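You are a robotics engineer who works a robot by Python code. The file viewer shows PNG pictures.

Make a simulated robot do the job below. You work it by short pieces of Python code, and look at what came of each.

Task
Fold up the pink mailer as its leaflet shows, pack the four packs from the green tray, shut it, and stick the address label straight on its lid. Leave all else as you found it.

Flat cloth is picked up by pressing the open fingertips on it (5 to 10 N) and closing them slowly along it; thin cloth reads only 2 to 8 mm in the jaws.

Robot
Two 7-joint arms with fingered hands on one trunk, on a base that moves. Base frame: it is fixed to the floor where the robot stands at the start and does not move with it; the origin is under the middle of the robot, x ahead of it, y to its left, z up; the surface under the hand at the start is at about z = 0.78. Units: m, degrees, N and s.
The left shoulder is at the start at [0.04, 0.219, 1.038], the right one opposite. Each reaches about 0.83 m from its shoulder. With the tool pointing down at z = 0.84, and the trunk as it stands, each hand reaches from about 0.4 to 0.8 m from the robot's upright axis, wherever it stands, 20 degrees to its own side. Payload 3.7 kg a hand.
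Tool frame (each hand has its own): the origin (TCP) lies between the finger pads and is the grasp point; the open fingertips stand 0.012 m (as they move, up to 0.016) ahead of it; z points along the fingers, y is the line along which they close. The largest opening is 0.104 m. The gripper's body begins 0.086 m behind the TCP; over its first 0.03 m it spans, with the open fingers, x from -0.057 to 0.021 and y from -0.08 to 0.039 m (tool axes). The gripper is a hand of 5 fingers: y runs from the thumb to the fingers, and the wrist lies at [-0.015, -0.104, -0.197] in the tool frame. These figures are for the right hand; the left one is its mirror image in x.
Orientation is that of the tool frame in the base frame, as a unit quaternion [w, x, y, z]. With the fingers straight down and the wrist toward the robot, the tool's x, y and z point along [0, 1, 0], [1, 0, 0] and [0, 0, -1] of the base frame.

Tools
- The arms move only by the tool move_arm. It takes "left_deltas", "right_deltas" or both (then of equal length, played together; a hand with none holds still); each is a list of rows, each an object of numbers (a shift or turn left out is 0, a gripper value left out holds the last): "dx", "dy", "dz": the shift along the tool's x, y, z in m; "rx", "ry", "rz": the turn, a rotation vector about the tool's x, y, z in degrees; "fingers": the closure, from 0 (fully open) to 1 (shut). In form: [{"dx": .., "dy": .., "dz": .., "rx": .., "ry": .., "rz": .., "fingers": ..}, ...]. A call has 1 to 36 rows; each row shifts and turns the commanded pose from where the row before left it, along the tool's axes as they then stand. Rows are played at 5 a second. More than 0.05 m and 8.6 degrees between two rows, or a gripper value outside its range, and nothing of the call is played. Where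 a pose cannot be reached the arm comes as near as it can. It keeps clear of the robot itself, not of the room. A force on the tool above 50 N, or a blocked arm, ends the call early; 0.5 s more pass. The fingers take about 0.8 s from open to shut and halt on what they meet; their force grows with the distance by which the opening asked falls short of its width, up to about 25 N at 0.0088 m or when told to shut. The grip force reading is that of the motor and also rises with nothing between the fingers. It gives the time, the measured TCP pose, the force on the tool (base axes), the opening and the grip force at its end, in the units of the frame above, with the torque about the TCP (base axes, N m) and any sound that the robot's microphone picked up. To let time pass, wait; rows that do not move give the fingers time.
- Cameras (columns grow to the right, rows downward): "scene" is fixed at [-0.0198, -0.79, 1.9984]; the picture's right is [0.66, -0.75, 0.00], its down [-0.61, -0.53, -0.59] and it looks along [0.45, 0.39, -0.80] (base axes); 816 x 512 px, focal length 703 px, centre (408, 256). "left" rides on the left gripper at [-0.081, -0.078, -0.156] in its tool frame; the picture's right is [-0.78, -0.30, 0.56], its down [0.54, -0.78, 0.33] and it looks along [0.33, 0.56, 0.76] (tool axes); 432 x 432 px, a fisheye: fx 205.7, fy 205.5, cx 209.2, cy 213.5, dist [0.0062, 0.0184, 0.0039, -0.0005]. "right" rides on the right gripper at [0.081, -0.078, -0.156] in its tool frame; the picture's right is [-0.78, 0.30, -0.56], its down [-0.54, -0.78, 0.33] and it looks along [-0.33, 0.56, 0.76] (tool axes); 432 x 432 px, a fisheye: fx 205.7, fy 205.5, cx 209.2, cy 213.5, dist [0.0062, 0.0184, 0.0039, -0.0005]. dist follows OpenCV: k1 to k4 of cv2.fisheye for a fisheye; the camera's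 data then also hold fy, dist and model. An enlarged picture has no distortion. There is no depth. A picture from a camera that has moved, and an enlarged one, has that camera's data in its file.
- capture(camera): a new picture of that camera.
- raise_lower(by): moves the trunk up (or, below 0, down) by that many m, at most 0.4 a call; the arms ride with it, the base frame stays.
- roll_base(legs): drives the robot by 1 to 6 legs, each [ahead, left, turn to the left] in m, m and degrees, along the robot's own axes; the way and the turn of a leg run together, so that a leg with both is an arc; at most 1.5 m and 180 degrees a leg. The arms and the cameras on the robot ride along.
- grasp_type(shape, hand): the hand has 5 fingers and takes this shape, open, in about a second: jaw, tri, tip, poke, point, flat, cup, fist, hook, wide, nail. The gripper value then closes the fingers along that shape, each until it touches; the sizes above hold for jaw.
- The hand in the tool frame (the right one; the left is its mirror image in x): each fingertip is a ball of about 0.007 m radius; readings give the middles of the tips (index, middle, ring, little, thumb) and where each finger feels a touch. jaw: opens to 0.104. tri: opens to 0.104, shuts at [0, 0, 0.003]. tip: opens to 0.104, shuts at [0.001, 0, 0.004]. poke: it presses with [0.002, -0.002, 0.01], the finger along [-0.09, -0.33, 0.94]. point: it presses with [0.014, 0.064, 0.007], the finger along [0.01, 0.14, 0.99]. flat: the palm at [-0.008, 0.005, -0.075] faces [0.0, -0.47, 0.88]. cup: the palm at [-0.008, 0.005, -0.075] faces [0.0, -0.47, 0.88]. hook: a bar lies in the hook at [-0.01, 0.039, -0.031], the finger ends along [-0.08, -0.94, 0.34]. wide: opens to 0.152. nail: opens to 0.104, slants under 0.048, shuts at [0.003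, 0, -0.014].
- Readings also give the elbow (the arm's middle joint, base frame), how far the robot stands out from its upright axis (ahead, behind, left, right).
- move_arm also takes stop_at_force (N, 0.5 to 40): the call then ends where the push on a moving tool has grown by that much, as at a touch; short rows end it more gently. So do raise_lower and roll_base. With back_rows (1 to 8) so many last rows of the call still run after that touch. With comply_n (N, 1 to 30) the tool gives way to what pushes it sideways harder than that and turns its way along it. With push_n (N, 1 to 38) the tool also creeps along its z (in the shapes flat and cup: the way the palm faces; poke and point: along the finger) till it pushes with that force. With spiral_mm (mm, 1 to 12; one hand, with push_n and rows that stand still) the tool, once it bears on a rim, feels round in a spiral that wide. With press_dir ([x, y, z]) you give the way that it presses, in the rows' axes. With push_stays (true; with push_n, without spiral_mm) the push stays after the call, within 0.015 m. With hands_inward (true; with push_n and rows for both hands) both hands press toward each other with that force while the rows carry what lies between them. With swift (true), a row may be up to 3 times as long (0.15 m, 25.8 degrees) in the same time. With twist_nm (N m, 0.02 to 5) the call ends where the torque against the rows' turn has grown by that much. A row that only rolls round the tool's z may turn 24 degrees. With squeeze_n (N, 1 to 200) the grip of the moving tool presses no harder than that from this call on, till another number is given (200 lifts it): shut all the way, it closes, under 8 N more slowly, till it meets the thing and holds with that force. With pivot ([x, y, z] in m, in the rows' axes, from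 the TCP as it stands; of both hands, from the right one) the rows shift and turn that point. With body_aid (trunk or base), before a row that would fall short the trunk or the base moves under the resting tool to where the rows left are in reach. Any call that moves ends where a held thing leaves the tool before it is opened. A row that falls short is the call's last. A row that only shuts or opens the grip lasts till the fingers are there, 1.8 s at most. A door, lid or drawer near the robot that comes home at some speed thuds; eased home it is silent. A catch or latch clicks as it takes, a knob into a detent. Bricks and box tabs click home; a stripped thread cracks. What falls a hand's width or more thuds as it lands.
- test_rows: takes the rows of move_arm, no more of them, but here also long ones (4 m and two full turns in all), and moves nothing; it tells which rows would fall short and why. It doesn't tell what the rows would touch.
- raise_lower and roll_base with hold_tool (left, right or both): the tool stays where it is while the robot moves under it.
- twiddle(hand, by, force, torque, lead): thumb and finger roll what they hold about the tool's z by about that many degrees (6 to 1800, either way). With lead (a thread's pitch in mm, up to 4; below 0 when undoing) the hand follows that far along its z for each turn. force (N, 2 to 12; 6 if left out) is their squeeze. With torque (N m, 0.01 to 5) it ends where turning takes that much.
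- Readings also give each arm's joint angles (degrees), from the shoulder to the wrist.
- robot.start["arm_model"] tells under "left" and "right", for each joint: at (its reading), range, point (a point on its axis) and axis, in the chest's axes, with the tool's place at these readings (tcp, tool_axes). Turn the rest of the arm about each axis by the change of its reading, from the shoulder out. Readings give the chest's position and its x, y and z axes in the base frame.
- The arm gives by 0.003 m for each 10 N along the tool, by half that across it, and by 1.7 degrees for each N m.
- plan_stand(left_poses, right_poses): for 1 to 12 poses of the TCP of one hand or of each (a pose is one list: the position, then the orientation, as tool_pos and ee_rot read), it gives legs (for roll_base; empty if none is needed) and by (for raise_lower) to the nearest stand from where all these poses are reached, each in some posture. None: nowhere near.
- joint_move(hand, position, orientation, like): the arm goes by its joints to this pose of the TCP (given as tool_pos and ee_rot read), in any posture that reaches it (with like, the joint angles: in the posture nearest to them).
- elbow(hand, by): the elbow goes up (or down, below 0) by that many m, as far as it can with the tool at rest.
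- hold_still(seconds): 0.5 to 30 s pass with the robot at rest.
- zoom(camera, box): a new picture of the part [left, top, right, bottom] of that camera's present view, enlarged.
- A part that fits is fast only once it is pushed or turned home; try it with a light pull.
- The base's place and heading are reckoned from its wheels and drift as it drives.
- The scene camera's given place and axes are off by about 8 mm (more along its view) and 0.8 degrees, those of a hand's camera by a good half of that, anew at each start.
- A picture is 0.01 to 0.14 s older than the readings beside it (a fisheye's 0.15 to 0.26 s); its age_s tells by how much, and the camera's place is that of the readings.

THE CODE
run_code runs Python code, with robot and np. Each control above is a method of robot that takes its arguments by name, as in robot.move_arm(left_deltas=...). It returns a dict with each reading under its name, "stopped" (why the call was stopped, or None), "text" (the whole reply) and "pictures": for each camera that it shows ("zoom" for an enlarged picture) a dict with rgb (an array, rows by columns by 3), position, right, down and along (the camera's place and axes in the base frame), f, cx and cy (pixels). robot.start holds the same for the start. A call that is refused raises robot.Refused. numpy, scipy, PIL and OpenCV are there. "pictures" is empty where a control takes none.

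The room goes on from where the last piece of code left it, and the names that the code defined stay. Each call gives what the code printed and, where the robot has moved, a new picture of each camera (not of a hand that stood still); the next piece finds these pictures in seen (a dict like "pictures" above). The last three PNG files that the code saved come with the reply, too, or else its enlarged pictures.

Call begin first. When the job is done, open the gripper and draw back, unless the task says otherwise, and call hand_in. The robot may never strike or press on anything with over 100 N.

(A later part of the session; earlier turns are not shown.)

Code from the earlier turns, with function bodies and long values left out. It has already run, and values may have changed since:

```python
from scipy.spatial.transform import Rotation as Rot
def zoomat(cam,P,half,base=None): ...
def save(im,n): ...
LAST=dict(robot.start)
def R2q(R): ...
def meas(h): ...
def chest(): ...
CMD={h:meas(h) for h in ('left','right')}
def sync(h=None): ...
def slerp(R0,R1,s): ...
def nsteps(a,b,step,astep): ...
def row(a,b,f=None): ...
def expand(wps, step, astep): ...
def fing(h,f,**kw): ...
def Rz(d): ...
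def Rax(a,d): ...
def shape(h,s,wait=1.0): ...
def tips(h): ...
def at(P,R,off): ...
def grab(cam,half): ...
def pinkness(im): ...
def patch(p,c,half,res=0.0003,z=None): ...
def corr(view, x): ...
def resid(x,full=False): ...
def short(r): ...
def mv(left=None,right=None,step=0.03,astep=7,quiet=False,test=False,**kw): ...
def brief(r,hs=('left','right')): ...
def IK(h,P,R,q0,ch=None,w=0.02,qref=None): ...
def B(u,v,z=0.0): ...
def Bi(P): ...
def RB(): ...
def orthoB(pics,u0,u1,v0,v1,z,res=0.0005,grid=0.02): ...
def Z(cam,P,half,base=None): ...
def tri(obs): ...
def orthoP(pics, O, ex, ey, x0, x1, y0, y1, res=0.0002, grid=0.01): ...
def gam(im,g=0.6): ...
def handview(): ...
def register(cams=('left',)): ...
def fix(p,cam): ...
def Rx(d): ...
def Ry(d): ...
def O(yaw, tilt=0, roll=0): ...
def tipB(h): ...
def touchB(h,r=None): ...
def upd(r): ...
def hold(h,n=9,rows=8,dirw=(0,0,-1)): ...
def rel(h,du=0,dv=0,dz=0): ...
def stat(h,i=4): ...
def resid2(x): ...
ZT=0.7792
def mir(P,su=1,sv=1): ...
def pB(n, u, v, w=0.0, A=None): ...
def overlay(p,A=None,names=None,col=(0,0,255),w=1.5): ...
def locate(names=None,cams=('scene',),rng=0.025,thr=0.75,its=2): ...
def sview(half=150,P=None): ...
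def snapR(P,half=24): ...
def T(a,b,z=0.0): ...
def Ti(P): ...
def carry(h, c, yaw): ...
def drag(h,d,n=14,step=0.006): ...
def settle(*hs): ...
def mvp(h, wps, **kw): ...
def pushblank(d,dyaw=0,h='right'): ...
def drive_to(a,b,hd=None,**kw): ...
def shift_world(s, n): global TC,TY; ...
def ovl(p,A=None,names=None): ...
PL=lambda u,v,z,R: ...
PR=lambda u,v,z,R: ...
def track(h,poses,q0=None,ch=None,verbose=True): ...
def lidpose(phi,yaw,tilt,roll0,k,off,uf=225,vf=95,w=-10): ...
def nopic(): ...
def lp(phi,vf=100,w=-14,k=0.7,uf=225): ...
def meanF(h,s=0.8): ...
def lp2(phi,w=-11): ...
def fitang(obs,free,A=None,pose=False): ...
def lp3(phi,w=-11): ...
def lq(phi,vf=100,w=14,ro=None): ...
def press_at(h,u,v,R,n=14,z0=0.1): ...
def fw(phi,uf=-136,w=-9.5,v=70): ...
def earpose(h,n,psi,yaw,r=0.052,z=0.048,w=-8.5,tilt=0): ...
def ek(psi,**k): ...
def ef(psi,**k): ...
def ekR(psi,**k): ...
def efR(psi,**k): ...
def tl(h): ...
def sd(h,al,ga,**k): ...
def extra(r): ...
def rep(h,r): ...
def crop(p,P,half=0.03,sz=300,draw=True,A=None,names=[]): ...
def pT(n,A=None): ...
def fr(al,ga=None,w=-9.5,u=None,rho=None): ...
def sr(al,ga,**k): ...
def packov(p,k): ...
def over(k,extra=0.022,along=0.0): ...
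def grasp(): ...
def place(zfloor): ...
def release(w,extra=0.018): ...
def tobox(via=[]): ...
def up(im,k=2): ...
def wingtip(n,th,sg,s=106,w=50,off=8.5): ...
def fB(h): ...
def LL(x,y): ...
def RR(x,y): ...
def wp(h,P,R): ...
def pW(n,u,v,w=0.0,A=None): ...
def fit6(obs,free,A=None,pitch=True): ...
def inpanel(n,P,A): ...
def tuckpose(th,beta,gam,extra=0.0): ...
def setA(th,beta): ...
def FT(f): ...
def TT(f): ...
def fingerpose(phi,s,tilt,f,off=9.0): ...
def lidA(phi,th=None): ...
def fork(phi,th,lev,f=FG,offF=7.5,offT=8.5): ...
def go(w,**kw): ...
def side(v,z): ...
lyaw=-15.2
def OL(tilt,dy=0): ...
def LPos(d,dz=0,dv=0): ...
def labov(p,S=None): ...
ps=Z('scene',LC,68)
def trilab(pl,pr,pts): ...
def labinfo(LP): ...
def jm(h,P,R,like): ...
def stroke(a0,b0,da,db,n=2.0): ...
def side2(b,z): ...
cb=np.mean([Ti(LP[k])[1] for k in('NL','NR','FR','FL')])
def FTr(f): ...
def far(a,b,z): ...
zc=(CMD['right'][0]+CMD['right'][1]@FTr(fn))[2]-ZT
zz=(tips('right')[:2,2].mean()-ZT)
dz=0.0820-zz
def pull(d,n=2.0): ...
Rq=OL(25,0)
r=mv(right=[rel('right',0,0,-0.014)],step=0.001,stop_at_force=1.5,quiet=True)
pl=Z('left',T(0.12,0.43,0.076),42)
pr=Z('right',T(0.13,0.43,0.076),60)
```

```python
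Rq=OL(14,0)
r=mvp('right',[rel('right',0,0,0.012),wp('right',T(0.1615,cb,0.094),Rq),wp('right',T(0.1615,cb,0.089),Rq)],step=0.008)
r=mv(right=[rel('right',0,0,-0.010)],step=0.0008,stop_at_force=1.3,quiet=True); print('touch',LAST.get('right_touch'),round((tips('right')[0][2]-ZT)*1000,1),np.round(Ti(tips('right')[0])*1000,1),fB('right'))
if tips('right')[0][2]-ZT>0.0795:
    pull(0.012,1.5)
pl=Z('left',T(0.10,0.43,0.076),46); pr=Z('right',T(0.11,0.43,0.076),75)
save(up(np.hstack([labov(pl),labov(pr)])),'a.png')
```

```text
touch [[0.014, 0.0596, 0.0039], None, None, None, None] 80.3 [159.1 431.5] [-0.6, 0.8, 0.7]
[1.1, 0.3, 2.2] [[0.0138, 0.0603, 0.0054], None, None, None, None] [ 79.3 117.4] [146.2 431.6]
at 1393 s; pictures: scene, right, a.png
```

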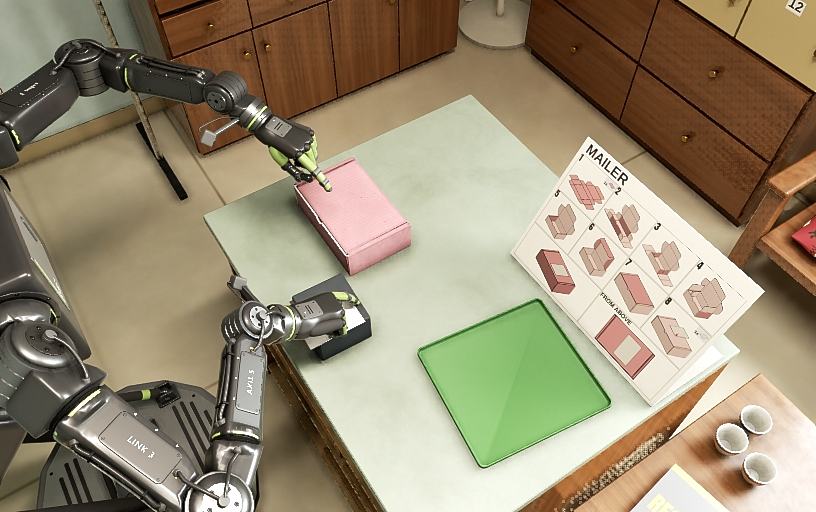

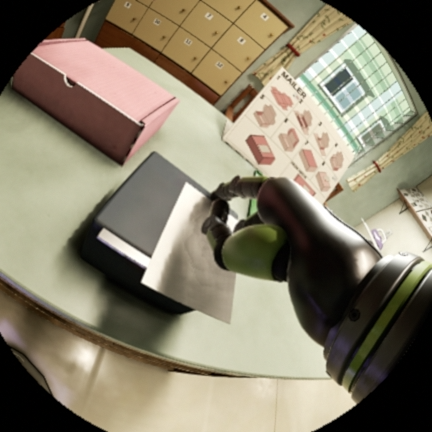

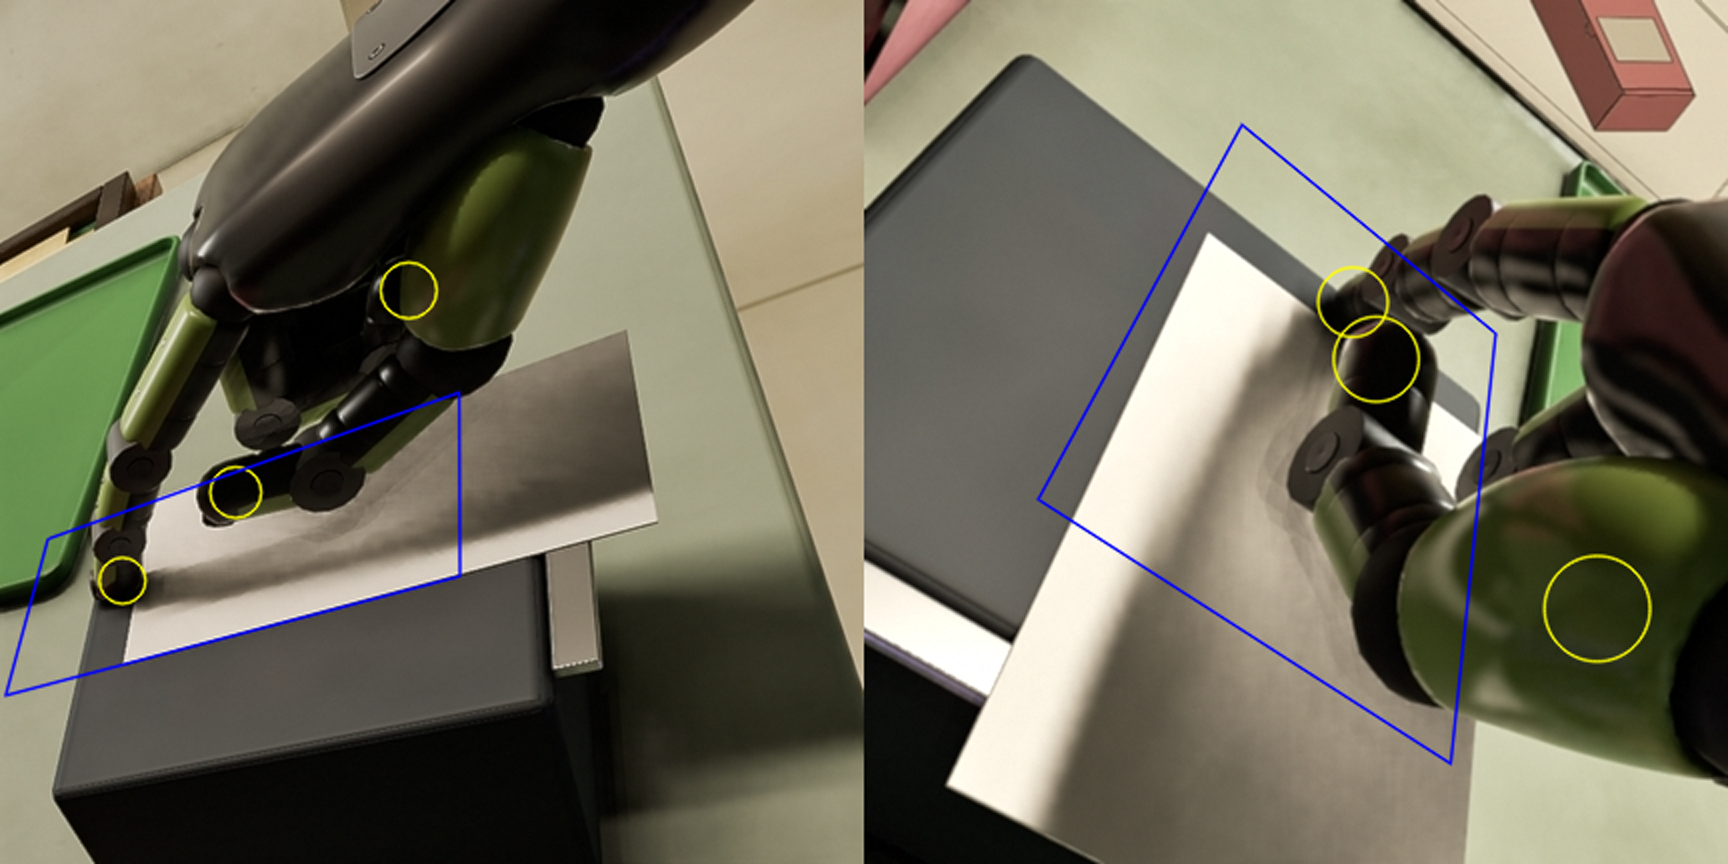

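```python
import inspect
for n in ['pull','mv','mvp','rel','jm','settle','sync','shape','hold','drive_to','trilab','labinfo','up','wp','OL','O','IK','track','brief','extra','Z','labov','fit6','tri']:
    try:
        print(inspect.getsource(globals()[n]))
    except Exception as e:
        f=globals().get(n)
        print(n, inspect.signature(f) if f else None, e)
```

```text
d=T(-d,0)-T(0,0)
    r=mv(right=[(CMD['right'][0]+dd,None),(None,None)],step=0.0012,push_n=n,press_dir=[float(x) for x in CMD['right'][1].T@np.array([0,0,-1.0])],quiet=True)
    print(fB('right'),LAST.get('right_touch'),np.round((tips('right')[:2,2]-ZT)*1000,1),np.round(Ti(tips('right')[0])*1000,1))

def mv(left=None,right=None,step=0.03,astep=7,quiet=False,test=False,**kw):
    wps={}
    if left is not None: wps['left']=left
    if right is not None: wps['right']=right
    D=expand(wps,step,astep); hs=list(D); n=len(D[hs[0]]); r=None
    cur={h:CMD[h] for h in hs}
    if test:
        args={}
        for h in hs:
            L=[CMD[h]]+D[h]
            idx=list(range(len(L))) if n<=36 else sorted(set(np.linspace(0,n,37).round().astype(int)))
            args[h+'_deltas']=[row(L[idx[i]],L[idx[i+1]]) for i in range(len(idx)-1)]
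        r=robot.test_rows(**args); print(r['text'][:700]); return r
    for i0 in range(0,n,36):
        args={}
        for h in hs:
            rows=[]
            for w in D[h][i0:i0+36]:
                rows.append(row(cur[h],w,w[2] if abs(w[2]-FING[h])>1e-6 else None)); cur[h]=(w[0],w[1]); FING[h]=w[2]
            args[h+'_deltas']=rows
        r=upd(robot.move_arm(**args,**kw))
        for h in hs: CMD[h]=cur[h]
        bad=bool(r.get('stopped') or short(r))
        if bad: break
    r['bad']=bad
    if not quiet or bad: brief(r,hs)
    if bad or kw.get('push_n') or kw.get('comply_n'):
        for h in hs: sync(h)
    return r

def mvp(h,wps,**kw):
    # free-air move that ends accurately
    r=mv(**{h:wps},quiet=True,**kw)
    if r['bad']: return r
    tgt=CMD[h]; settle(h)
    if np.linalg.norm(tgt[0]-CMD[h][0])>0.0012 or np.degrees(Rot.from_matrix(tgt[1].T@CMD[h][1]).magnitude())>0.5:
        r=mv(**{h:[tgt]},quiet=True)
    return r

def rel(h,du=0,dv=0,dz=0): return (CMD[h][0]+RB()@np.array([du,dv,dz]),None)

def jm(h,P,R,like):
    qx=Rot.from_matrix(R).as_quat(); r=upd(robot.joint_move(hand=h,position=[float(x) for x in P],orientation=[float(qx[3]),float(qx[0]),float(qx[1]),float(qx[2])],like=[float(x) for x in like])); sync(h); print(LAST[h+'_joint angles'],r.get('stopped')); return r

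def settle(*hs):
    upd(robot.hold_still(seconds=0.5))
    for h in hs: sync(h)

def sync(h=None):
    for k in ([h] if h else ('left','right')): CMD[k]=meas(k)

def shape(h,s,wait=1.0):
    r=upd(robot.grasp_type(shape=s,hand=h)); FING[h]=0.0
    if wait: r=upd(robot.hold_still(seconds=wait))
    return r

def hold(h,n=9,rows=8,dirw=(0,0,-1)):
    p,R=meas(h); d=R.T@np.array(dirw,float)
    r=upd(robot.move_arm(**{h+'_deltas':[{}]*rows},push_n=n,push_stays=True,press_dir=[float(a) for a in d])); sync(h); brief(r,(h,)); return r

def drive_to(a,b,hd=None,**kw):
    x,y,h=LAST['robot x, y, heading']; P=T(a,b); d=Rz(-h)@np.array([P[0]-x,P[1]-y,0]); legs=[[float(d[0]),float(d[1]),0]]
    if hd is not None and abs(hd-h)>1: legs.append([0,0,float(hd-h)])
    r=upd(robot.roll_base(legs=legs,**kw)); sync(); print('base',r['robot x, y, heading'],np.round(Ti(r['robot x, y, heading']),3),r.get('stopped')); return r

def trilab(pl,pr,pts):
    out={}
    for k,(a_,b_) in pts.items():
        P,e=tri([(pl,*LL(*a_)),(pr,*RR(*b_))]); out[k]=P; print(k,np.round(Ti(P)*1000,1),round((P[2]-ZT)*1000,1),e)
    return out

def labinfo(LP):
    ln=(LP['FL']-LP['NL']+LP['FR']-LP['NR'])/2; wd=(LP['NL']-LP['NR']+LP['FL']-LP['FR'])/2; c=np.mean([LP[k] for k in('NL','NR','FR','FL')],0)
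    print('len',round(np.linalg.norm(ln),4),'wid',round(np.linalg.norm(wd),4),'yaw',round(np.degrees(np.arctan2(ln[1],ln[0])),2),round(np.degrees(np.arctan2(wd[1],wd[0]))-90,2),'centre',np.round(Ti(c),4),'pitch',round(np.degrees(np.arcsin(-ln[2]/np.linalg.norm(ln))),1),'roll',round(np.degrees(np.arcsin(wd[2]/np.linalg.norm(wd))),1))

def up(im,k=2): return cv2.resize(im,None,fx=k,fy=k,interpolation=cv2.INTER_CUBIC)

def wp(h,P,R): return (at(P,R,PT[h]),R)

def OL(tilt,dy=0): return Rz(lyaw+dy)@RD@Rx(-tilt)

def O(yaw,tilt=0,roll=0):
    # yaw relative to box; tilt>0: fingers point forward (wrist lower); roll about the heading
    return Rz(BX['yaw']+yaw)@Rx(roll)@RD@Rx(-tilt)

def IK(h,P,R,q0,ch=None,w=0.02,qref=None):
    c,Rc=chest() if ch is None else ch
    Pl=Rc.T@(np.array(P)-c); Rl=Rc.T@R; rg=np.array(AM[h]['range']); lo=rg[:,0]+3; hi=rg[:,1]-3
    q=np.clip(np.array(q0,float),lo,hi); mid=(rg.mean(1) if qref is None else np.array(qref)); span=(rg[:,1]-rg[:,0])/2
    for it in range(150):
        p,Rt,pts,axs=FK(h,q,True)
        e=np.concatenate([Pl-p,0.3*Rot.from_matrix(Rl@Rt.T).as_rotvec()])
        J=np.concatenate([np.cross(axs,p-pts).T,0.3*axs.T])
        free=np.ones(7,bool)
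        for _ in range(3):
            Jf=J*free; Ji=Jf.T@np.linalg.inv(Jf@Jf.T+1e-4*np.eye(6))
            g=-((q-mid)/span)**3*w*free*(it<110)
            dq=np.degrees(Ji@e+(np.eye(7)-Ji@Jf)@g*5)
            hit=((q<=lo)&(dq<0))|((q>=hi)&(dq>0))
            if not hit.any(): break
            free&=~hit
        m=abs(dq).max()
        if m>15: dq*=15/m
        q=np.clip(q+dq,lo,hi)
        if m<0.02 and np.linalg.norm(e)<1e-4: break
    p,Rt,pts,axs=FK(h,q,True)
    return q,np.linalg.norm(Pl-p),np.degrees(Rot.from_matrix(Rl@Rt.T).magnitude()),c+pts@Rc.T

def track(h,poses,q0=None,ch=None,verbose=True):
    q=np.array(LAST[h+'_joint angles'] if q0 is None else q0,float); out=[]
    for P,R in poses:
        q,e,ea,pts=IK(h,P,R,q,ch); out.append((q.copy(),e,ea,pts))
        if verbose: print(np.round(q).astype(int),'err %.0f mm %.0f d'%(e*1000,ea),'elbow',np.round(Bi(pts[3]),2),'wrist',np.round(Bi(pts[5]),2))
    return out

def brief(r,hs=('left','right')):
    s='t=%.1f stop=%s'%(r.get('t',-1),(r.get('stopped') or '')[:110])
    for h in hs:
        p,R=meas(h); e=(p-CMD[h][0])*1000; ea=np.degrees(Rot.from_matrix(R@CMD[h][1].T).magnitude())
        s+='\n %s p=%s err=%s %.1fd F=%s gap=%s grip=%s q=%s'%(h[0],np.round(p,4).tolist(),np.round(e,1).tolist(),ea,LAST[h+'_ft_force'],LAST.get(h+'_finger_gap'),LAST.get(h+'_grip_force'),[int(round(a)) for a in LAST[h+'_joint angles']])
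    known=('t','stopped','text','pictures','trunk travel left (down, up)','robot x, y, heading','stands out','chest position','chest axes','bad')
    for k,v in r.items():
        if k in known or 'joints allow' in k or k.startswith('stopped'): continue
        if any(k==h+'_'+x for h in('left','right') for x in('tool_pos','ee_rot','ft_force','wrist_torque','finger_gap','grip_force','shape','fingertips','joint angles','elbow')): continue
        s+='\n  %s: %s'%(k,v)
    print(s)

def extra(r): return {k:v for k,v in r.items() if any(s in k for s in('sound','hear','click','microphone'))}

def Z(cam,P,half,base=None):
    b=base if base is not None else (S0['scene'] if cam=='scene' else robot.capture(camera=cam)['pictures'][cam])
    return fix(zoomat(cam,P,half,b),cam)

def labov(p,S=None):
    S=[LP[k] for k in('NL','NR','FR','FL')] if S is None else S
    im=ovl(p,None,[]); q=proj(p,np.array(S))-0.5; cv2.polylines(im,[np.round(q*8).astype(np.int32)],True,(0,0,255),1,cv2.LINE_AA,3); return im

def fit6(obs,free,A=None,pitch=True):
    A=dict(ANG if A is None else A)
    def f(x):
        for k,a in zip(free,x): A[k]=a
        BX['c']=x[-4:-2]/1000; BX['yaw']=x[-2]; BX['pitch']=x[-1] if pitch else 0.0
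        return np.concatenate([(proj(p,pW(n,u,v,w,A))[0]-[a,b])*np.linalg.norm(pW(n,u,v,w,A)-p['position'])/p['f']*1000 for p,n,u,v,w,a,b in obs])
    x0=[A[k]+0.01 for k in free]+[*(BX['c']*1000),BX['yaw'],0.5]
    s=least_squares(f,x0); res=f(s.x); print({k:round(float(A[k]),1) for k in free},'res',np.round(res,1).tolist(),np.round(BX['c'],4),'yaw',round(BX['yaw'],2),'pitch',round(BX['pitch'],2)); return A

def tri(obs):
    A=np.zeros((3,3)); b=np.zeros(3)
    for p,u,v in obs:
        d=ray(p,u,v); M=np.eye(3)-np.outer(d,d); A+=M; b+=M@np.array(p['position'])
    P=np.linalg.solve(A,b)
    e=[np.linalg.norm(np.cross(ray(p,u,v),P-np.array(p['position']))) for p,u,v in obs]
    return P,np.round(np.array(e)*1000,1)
at 1393 s; pictures: none, as the robot has not moved
```

```python
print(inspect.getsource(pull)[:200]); 
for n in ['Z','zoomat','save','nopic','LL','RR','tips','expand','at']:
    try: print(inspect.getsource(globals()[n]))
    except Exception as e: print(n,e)
print({k:v for k,v in LAST.items() if k not in('text','pictures')})
pl=Z('left',T(0.09,0.42,0.075),0.1); pr=Z('right',T(0.09,0.42,0.075),0.1); ps=Z('scene',T(0.15,0.33,0.05),0.22)
save(pl['rgb'],'a.png'); save(pr['rgb'],'b.png'); save(ps['rgb'],'c.png')
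```

```text
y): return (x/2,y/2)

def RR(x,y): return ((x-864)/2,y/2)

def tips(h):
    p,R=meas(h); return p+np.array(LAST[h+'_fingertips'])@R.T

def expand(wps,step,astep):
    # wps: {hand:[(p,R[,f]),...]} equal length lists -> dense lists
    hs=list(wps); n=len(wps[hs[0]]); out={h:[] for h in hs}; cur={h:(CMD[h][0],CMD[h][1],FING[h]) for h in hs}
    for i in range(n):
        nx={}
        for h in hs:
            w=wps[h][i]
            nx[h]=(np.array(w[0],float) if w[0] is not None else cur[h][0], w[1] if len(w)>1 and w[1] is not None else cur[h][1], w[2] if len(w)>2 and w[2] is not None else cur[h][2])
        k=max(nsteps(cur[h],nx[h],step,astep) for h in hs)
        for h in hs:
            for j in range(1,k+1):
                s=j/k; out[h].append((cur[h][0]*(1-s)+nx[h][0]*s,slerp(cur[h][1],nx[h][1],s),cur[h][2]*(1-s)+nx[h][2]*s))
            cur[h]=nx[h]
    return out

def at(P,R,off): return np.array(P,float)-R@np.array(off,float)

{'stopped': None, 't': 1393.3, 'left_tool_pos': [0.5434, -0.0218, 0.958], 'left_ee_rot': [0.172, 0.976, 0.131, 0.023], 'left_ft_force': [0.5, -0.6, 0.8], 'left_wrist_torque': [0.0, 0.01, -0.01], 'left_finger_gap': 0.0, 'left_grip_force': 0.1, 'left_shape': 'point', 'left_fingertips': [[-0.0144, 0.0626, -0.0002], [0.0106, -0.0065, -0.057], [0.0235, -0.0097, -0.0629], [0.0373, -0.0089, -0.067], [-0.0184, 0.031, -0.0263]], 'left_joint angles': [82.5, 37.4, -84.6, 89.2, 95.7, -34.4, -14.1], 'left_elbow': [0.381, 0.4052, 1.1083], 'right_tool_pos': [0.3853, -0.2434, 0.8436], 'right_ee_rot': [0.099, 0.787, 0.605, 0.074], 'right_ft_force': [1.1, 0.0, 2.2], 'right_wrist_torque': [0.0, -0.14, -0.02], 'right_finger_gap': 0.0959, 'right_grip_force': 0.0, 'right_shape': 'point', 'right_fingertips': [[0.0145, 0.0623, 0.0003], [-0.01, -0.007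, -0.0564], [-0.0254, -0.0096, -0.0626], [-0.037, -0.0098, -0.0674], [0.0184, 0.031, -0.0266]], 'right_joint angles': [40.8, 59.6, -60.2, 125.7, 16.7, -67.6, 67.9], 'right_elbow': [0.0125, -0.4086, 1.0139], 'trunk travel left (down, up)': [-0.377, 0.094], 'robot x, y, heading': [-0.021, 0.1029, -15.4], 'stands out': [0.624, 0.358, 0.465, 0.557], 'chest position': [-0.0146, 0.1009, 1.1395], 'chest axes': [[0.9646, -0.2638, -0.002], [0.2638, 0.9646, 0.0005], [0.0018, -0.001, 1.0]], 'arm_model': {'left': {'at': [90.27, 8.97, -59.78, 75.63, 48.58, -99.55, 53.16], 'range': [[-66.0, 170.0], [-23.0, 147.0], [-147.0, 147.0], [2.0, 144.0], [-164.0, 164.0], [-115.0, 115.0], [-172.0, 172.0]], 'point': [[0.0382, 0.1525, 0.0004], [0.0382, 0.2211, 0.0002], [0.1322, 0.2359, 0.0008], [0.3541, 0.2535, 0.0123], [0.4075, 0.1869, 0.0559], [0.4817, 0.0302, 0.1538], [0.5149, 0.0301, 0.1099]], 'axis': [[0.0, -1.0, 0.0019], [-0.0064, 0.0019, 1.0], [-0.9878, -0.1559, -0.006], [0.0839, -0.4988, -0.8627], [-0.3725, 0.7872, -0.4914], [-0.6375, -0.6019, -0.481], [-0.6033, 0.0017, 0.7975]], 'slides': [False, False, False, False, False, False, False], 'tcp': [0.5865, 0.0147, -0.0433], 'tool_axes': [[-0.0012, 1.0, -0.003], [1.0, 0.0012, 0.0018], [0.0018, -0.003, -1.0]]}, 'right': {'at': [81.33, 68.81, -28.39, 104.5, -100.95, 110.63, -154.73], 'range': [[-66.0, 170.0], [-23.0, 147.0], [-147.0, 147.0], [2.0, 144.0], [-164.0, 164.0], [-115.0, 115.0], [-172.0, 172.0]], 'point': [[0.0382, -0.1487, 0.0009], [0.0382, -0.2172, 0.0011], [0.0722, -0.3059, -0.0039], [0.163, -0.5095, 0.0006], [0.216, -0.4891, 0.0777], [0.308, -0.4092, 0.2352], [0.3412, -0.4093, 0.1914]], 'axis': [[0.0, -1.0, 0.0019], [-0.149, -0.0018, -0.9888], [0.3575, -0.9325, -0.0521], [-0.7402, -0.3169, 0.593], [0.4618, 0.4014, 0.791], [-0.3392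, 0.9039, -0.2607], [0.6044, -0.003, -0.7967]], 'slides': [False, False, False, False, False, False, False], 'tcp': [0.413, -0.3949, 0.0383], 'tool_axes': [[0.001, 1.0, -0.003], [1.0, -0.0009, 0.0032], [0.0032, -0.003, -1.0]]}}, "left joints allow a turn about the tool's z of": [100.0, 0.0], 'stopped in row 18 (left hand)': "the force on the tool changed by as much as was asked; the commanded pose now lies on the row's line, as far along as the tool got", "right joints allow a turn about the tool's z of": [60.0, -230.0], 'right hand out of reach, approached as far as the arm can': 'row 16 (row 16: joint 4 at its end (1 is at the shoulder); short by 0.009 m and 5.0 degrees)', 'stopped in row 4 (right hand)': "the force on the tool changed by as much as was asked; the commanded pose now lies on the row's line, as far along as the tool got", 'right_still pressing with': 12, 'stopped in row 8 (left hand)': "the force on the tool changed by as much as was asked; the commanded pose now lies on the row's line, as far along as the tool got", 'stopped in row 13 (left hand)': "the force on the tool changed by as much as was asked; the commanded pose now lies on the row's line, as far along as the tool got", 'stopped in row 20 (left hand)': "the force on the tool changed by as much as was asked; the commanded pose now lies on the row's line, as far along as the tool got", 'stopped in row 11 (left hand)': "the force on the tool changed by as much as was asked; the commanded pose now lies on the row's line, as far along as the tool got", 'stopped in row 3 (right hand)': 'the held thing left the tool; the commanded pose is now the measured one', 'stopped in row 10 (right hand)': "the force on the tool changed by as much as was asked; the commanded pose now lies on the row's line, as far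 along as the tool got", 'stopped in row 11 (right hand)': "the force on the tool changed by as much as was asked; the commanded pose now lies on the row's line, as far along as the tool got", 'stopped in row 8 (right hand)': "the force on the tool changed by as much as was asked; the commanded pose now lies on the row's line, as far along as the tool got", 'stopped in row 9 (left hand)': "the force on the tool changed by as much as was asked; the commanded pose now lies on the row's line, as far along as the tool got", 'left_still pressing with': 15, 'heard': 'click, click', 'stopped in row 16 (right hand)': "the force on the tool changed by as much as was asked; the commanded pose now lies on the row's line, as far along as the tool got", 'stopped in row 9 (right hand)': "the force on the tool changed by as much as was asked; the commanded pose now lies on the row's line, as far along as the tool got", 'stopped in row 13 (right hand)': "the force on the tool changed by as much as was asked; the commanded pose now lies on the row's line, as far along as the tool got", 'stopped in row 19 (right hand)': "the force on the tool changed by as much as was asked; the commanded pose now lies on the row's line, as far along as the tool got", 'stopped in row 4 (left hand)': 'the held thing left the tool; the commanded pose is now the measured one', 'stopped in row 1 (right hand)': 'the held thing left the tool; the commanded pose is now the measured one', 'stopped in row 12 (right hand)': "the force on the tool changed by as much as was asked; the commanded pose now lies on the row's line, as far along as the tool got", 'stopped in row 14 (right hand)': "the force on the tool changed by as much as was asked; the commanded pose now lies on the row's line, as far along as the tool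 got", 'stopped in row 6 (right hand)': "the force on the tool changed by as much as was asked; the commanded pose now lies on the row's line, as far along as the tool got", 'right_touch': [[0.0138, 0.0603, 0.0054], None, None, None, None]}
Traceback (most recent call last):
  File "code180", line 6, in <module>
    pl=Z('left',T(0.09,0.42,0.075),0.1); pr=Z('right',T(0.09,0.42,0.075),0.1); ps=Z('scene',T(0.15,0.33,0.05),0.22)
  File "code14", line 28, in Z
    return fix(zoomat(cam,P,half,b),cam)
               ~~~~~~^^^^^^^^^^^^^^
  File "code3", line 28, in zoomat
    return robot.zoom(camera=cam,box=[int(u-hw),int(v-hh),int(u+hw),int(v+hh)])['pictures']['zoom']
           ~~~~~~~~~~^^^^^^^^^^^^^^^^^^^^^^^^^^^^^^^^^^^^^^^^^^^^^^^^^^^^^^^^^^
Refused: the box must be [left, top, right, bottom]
at 1393 s; pictures: none, as the robot has not moved
```

```python
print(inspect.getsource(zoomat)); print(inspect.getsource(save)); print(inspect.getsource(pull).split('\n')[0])
pl=Z('left',T(0.09,0.42,0.075),55); pr=Z('right',T(0.09,0.42,0.075),80); ps=Z('scene',T(0.15,0.33,0.05),110)
print(pl['rgb'].shape,ps['rgb'].shape)
```

```text
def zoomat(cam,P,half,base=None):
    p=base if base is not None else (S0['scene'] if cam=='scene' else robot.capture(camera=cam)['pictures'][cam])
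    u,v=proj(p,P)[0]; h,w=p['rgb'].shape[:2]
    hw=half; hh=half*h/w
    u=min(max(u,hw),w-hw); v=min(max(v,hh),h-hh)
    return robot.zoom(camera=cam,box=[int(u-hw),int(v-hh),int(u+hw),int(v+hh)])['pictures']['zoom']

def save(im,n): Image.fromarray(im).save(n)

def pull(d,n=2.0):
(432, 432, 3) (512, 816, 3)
at 1393 s; pictures: 2408_zoom.png, 2410_zoom.png, 2411_zoom.png
```

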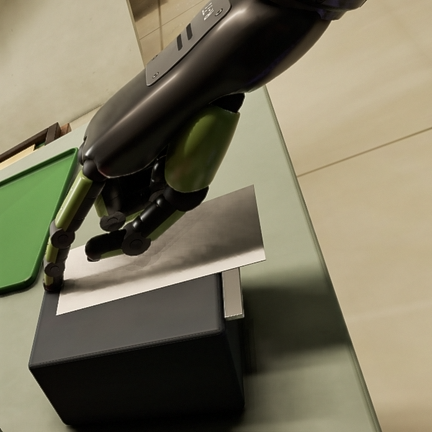

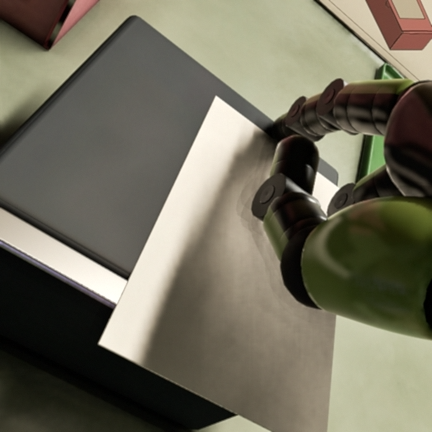

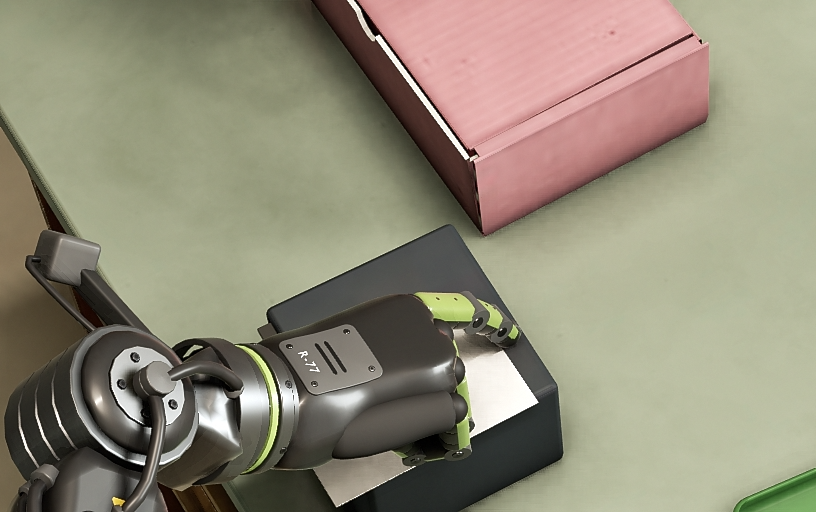

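```python
pull(0.010,1.5)
settle('right')
r=mv(right=[(CMD['right'][0]+[0,0,0.012]+T(0.002,0)-T(0,0),None),(CMD['right'][0]+[0,0,0.07]+T(0.002,0)-T(0,0),None)],step=0.01)
pl=Z('left',T(0.08,0.42,0.075),45); pr=Z('right',T(0.08,0.42,0.075),70)
save(up(np.hstack([pl['rgb'],pr['rgb']])),'a.png')
```

```text
[0.1, 0.1, 1.6] [[0.0136, 0.0615, 0.006], None, None, None, None] [ 81.  119.1] [134.3 430.7]
t=1398.3 stop=
 r p=[0.3762, -0.2404, 0.9141] err=[0.3, -0.8, -1.6] 0.4d F=[-0.7, 0.2, 0.3] gap=0.0961 grip=0.1 q=[48, 61, -55, 132, 28, -76, 64]
at 1398 s; pictures: scene, right, a.png
```

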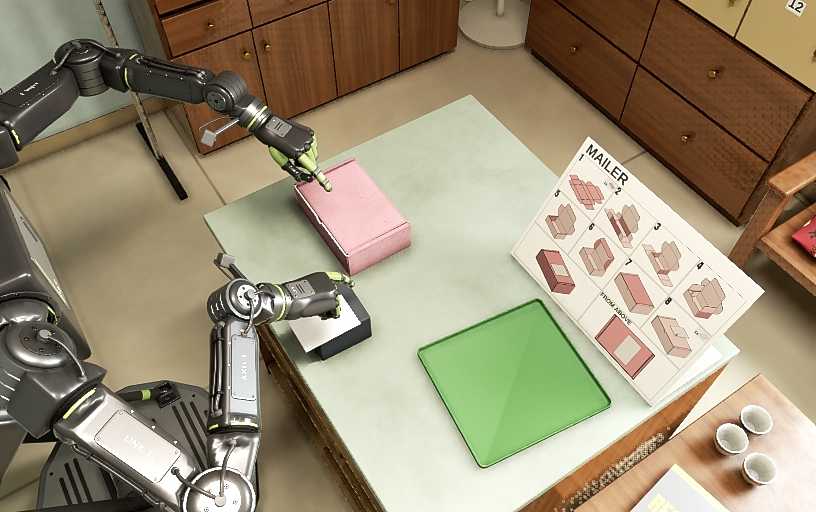

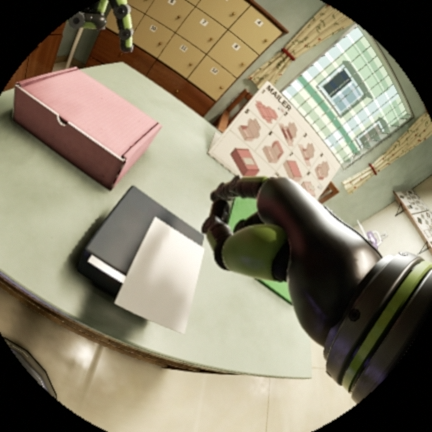

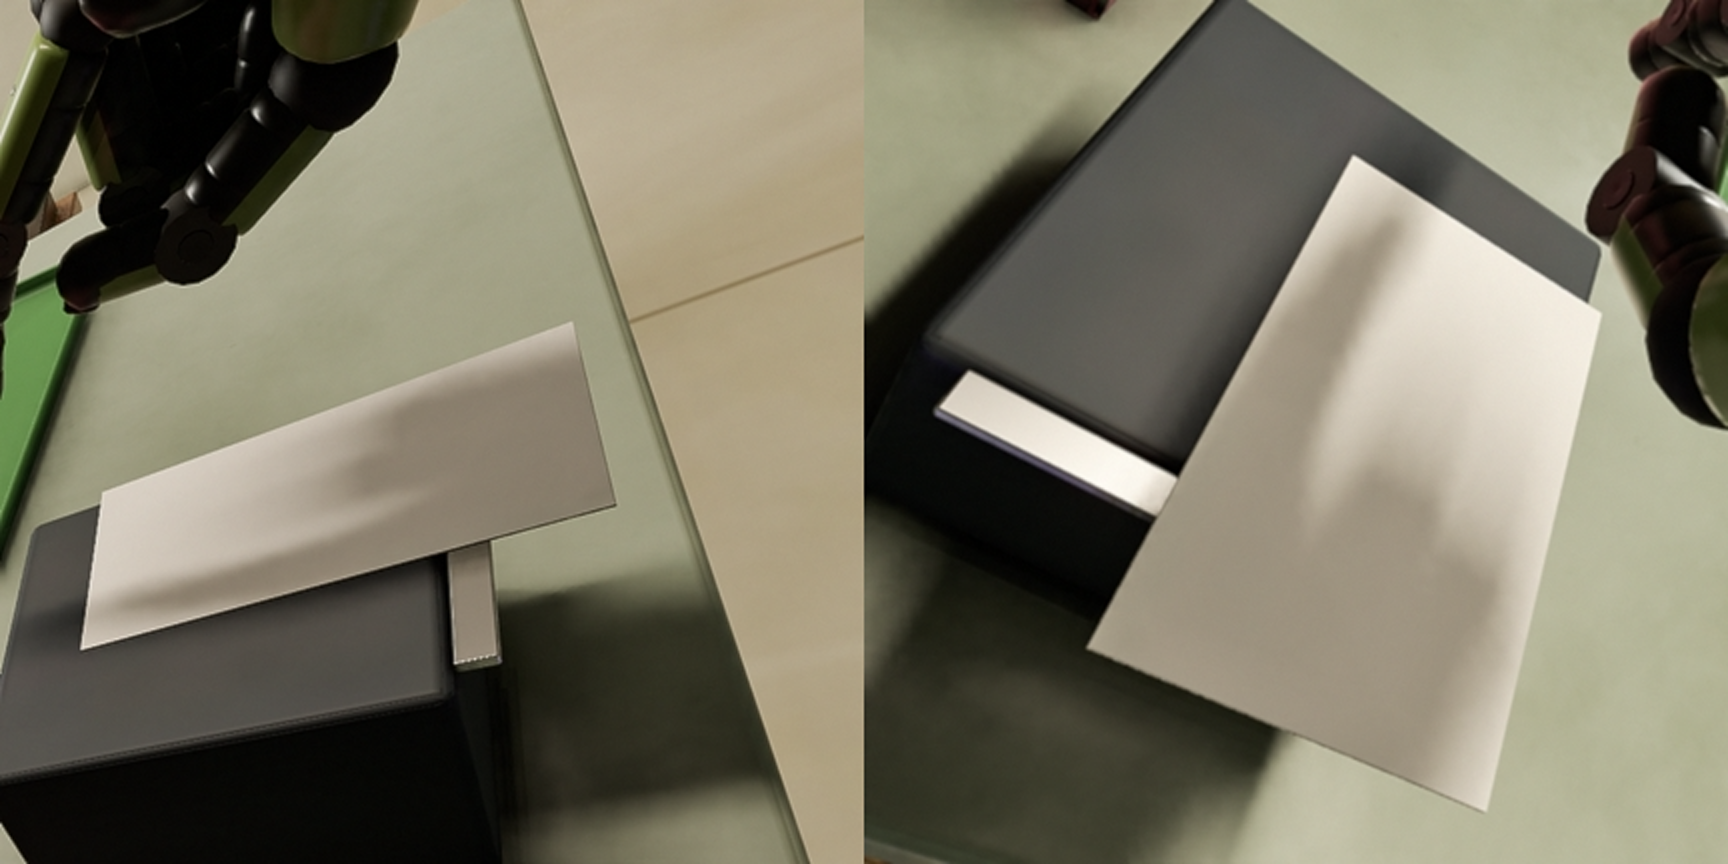

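```python
LP=trilab(pl,pr,{'NL':((616,505),(1087,649)),'NR':((572,322),(1487,811)),'FR':((103,492),(1601,314)),'FL':((81,649),(1353,155)),'barL':((499,656),(936,408))})
labinfo(LP)
print(lyaw, T(1,0)-T(0,0), T(0,1)-T(0,0))
lz=Z('scene',np.array([0.9,-0.55,0.9]),60)
print(robot.start['text'][:300])
```

```text
NL [ 18.9 395.3] 73.5 [1.3 1.3]
NR [ 17.4 473.3] 72.9 [0.9 0.9]
FR [132.4 474.9] 74.3 [0.4 0.4]
FL [133.8 397.4] 75.3 [0.5 0.5]
barL [ 42.9 356. ] 73.4 [1.2 1.2]
len 0.1149 wid 0.0777 yaw -15.81 -16.0 centre [0.0756 0.4352] pitch -0.8 roll 0.6
-15.2 [ 0.96638519 -0.25709853  0.        ] [-0.25709853 -0.96638519  0.        ]
t: 0.0
left_tool_pos: [0.59, 0.0095, 0.9921]
left_ee_rot: [-0.001, 0.706, 0.708, 0.0]
left_ft_force: [-0.6, 0.4, -0.2]
left_wrist_torque: [-0.03, -0.03, -0.01]
left_finger_gap: 0.1034
left_grip_force: 0.1
left_shape: jaw
left_fingertips: [[-0.0061, 0.0581, 0.003], [0.0109, 0.0588, 0.0043], [0.0278,
at 1398 s; pictures: 2420_zoom.png
```

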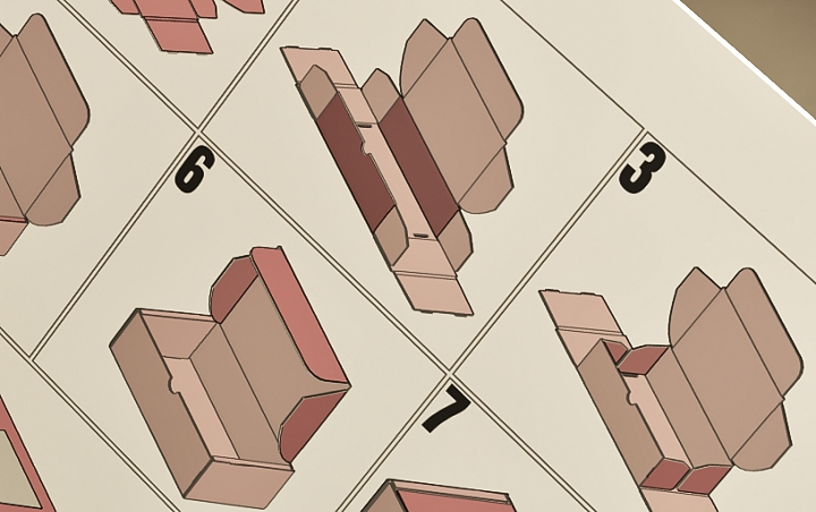

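```python
lyaw=-15.9
la=Rz(lyaw)@np.array([1.,0,0]); lv=Rz(lyaw)@np.array([0,1.,0])
LN=(LP['NL']+LP['NR'])/2; LN[2]=ZT+0.0752
def RU(roll,tilt=90,dy=0): return OL(tilt,dy)@Rz(roll)   # roll=0 thumb below, 180 palm-up
print(np.round(RU(180),2)); print(np.round(RU(90),2))
c0,Rc0=chest()
def chat(a,b,z): 
    x,y,h=LAST['robot x, y, heading']; P=T(a,b); return (np.array([c0[0]+P[0]-x,c0[1]+P[1]-y,z]),Rc0)
for (ba,bb,bz) in [(-0.47,0.216,1.14),(-0.42,0.216,1.14),(-0.47,0.216,1.05)]:
    ch=chat(ba,bb,bz); print('base',ba,bb,bz)
    sols=[]
    rng=np.random.default_rng(0)
    for k in range(14):
        q0=np.array([50,50,-60,110,rng.uniform(-150,150),rng.uniform(-100,100),rng.uniform(-160,160)])
        q,e,ea,pts=IK('right',LN+0.008*la,RU(180),q0,ch)
        if e<0.001 and ea<0.5 and not any(abs(q-s).max()<15 for s in sols): sols.append(q)
    for s in sols:
        o=track('right',[(LN+0.008*la+[0,0,0.045],RU(r_)) for r_ in range(180,-1,-15)],s,ch,False)
        print(np.round(s).astype(int),'->',np.round(o[6][0]).astype(int),'->',np.round(o[-1][0]).astype(int),'maxerr',round(max(x[1] for x in o)*1000,1),round(max(x[2] for x in o),1),'maxstep',round(max(abs(o[i][0]-o[i+1][0]).max() for i in range(len(o)-1))))
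```

```text
[[-0.27 -0.    0.96]
 [-0.96 -0.   -0.27]
 [ 0.   -1.   -0.  ]]
[[ 0.   -0.27  0.96]
 [ 0.   -0.96 -0.27]
 [ 1.    0.   -0.  ]]
base -0.47 0.216 1.14
[  38   54  -71  126    1  -71 -101] -> [  41   37  -85  110  -42 -112 -169] -> [  39    6 -144    5  -37 -109 -169] maxerr 117.6 18.2 maxstep 59
[ -4 -20   8 126  -5 -67 161] -> [ -3   5 -25 111 -79 -65 162] -> [  14   44  -59   98 -104  -74  132] maxerr 0.1 0.0 maxstep 13
base -0.42 0.216 1.14
[  29   56  -68  134   -6  -75 -100] -> [  32   40  -83  117  -51 -112 -169] -> [  35    6 -144    5  -37 -112 -169] maxerr 146.7 21.6 maxstep 73
[-14 -20   6 134  -3 -66 161] -> [-11   8 -28 119 -82 -68 164] -> [   7   47  -58  105 -107  -77  129] maxerr 0.0 0.0 maxstep 14
base -0.47 0.216 1.05
[  57   58  -76  135   17  -79 -101] -> [ 112   14 -144  122   38 -112 -117] -> [  71   33 -144   62  -57 -112 -169] maxerr 141.7 27.3 maxstep 43
[ 100   53 -124  135 -161   71  105] -> [ 112   14 -144  122 -142  112   63] -> [ 123   10 -144  128 -161  112  -31] maxerr 116.9 29.8 maxstep 22
[  8 -20   6 135 -10 -87 162] -> [  1   0 -24 123 -72 -67 142] -> [ 11  47 -47 115 -97 -62 120] maxerr 0.0 0.0 maxstep 12
at 1398 s; pictures: none, as the robot has not moved
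```

```python
for (ba,bb,bz) in [(-0.47,0.216,1.14),(-0.47,0.216,1.05),(-0.43,0.216,1.14),(-0.40,0.216,1.14),(-0.43,0.16,1.10)]:
    ch=chat(ba,bb,bz); print('base',ba,bb,bz)
    s,e,ea,pts=IK('right',LN+0.008*la,RU(180,85),[38,54,-71,126,1,-71,-101],ch)
    o=track('right',[(LN+0.008*la+[0,0,0.045],RU(r_,85)) for r_ in range(180,361,15)],s,ch,False)
    print(np.round(s).astype(int),round(e*1000,1),'maxerr',round(max(x[1] for x in o)*1000,1),round(max(x[2] for x in o),1),'maxstep',round(max(abs(o[i][0]-o[i+1][0]).max() for i in range(len(o)-1))))
    for k in (3,6,9,12): print('   ',np.round(o[k][0]).astype(int),'elbow',np.round(Ti(o[k][3][3]),2),round(o[k][3][3][2],2))
```

```text
base -0.47 0.216 1.14
[  45   54  -75  126   10  -73 -101] 0.0 maxerr 0.0 0.0 maxstep 21
    [ 35  68 -59 128  19 -35 -74] elbow [-0.34  0.72] 1.04
    [ -1  57 -24 119  -6  -1 -31] elbow [-0.41  0.7 ] 0.96
    [-10  33 -12 109  13  22 -31] elbow [-0.46  0.6 ] 0.87
    [ -7  25 -22 103  52  43 -39] elbow [-0.45  0.56] 0.85
base -0.47 0.216 1.05
[  65   58  -79  134   26  -80 -101] 0.0 maxerr 0.0 0.0 maxstep 21
    [ 50  72 -57 134  39 -44 -80] elbow [-0.34  0.73] 0.99
    [  9  69 -26 129   4 -10 -26] elbow [-0.39  0.73] 0.94
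    [ -8  35  -6 123   4   6 -17] elbow [-0.45  0.62] 0.79
    [-10  11  -6 119  45  17 -39] elbow [-0.46  0.49] 0.74
base -0.43 0.216 1.14
[  38   57  -72  133    5  -76 -100] 0.0 maxerr 0.0 0.0 maxstep 27
    [ 27  73 -55 135  11 -36 -68] elbow [-0.33  0.73] 1.05
    [-14  57 -15 125 -29   0 -12] elbow [-0.41  0.7 ] 0.96
    [-19  29  -5 114  -1  23 -21] elbow [-0.46  0.59] 0.87
    [-15  27 -21 109  52  46 -40] elbow [-0.44  0.57] 0.86
base -0.4 0.216 1.14
[ 34  58 -72 138   1 -79 -99] 0.0 maxerr 12.9 0.3 maxstep 45
    [ 21  76 -54 140   4 -37 -62] elbow [-0.32  0.74] 1.06
    [  2  77 -46 129 -86 -25  52] elbow [-0.34  0.74] 1.05
    [  10   67  -64  118 -106  -57   98] elbow [-0.33  0.72] 1.0
    [   2   50  -57  112 -104  -75  125] elbow [-0.34  0.67] 0.92
base -0.43 0.16 1.1
[  40   70  -67  137   15  -68 -103] 0.0 maxerr 0.0 0.0 maxstep 77
    [ 23  87 -46 135  24 -24 -70] elbow [-0.36  0.69] 1.08
    [  13   88  -50  125 -100  -25   79] elbow [-0.37  0.69] 1.08
    [  13   76  -59  117 -104  -55  110] elbow [-0.36  0.68] 1.01
    [  3  59 -48 115 -97 -70 130] elbow [-0.37  0.64] 0.92
at 1398 s; pictures: none, as the robot has not moved
```

```python
r=mv(right=[(CMD['right'][0]+[0,0,0.07]+0.02*la,None)])
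if not r['bad']:
    drive_to(-0.45,0.216)
    shape('right','tri',0.5)
    print(np.round(Ti(meas('right')[0]),3),meas('right')[0][2]-ZT, LAST['right_joint angles'], LAST['right_fingertips'])
    Pq=T(0.0,0.435,0.22)
    print(np.round(IK('right',Pq,RU(180,85),[45,54,-75,126,10,-73,-101])[0]), IK('right',Pq,RU(180,85),[45,54,-75,126,10,-73,-101])[1:3])
```

```text
t=1399.4 stop=
 r p=[0.3994, -0.2455, 0.9851] err=[4.2, -0.4, -0.6] 0.3d F=[-0.1, 0.5, -0.2] gap=0.0961 grip=0.2 q=[59, 58, -51, 128, 40, -83, 58]
base [-0.0681, 0.1167, -15.6] [-0.445  0.215] None
[0.045 0.445] 0.20620000000000005 [59.3, 58.3, -51.0, 128.5, 40.5, -83.2, 58.2] [[0.0094, 0.059, 0.0036], [-0.0102, 0.0583, 0.0041], [-0.0253, -0.0067, -0.0552], [-0.0359, -0.0094, -0.0627], [0.0008, -0.0595, 0.0018]]
[ 85.  60. -89. 141.  39. -84. -95.] (np.float64(0.019298963067016405), np.float64(1.4400454610702615))
at 1403 s; pictures: scene, right, left
```

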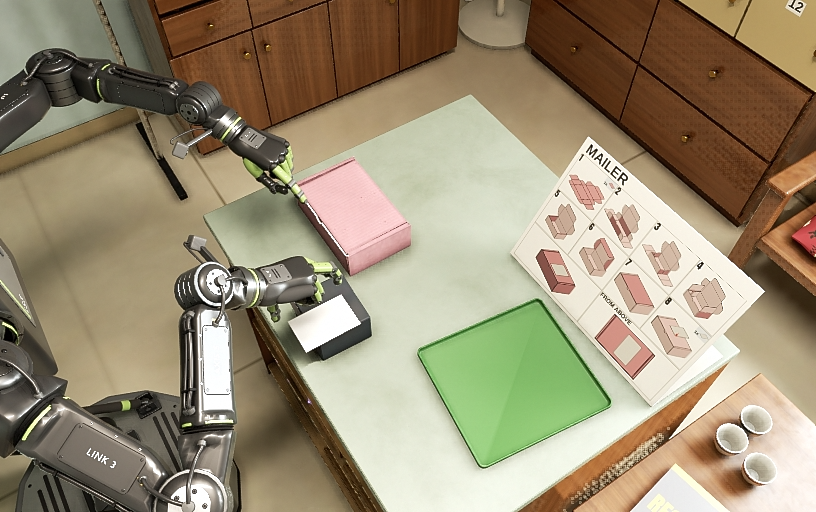

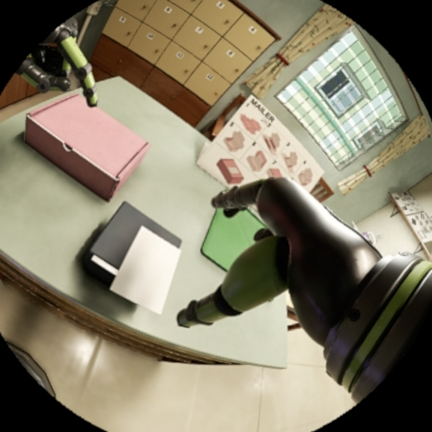

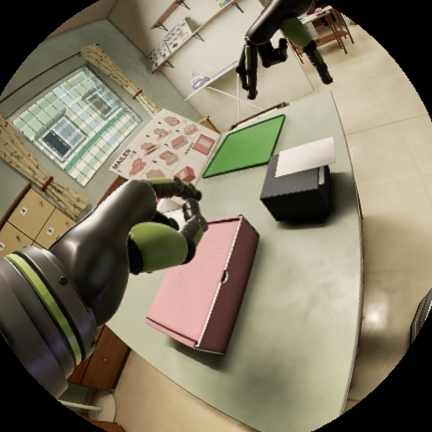

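```python
P0,R0=meas('right'); axT=np.array([0,0.604,0.797]); WR=np.array([-0.015,-0.104,-0.197])
W0=P0+R0@WR; ax=R0@axT
poses=[]
for a_ in np.linspace(0,-170,11)[1:]:
    Rr=Rot.from_rotvec(ax*np.radians(a_)).as_matrix()@R0
    poses.append((W0-Rr@WR,Rr))
o=track('right',poses,verbose=False)
print([np.round(x[0]).astype(int).tolist() for x in o[::3]], max(x[1] for x in o))
print(np.round(Ti(poses[-1][0]),3),poses[-1][0][2]-ZT, np.degrees(Rot.from_matrix(poses[-1][1].T@RU(180,85)).magnitude()))
if o[-1][0][6]<0:
    r=mv(right=[(p_,R_,0.6*(i+1)/10) for i,(p_,R_) in enumerate(poses)])
    print(LAST['right_fingertips'])
```

```text
[[69, 62, -64, 128, 42, -78, 46], [72, 63, -67, 128, 43, -77, -4], [74, 63, -68, 128, 43, -77, -54], [80, 64, -76, 128, 43, -74, -103]] 2.3641212020134586e-05
[0.089 0.481] 0.2599239140275552 9.592825367270517
t=1409.0 stop=
 r p=[0.3814, -0.2794, 1.0393] err=[2.0, -1.6, 0.2] 0.2d F=[1.0, -0.3, -0.6] gap=0.0409 grip=0.0 q=[83, 64, -80, 128, 43, -74, -102]
[[0.008, 0.0272, 0.0036], [-0.0094, 0.0278, 0.0041], [-0.0253, -0.0067, -0.0552], [-0.0354, -0.0078, -0.0619], [0.0001, -0.028, 0.0027]]
at 1409 s; pictures: scene, right
```

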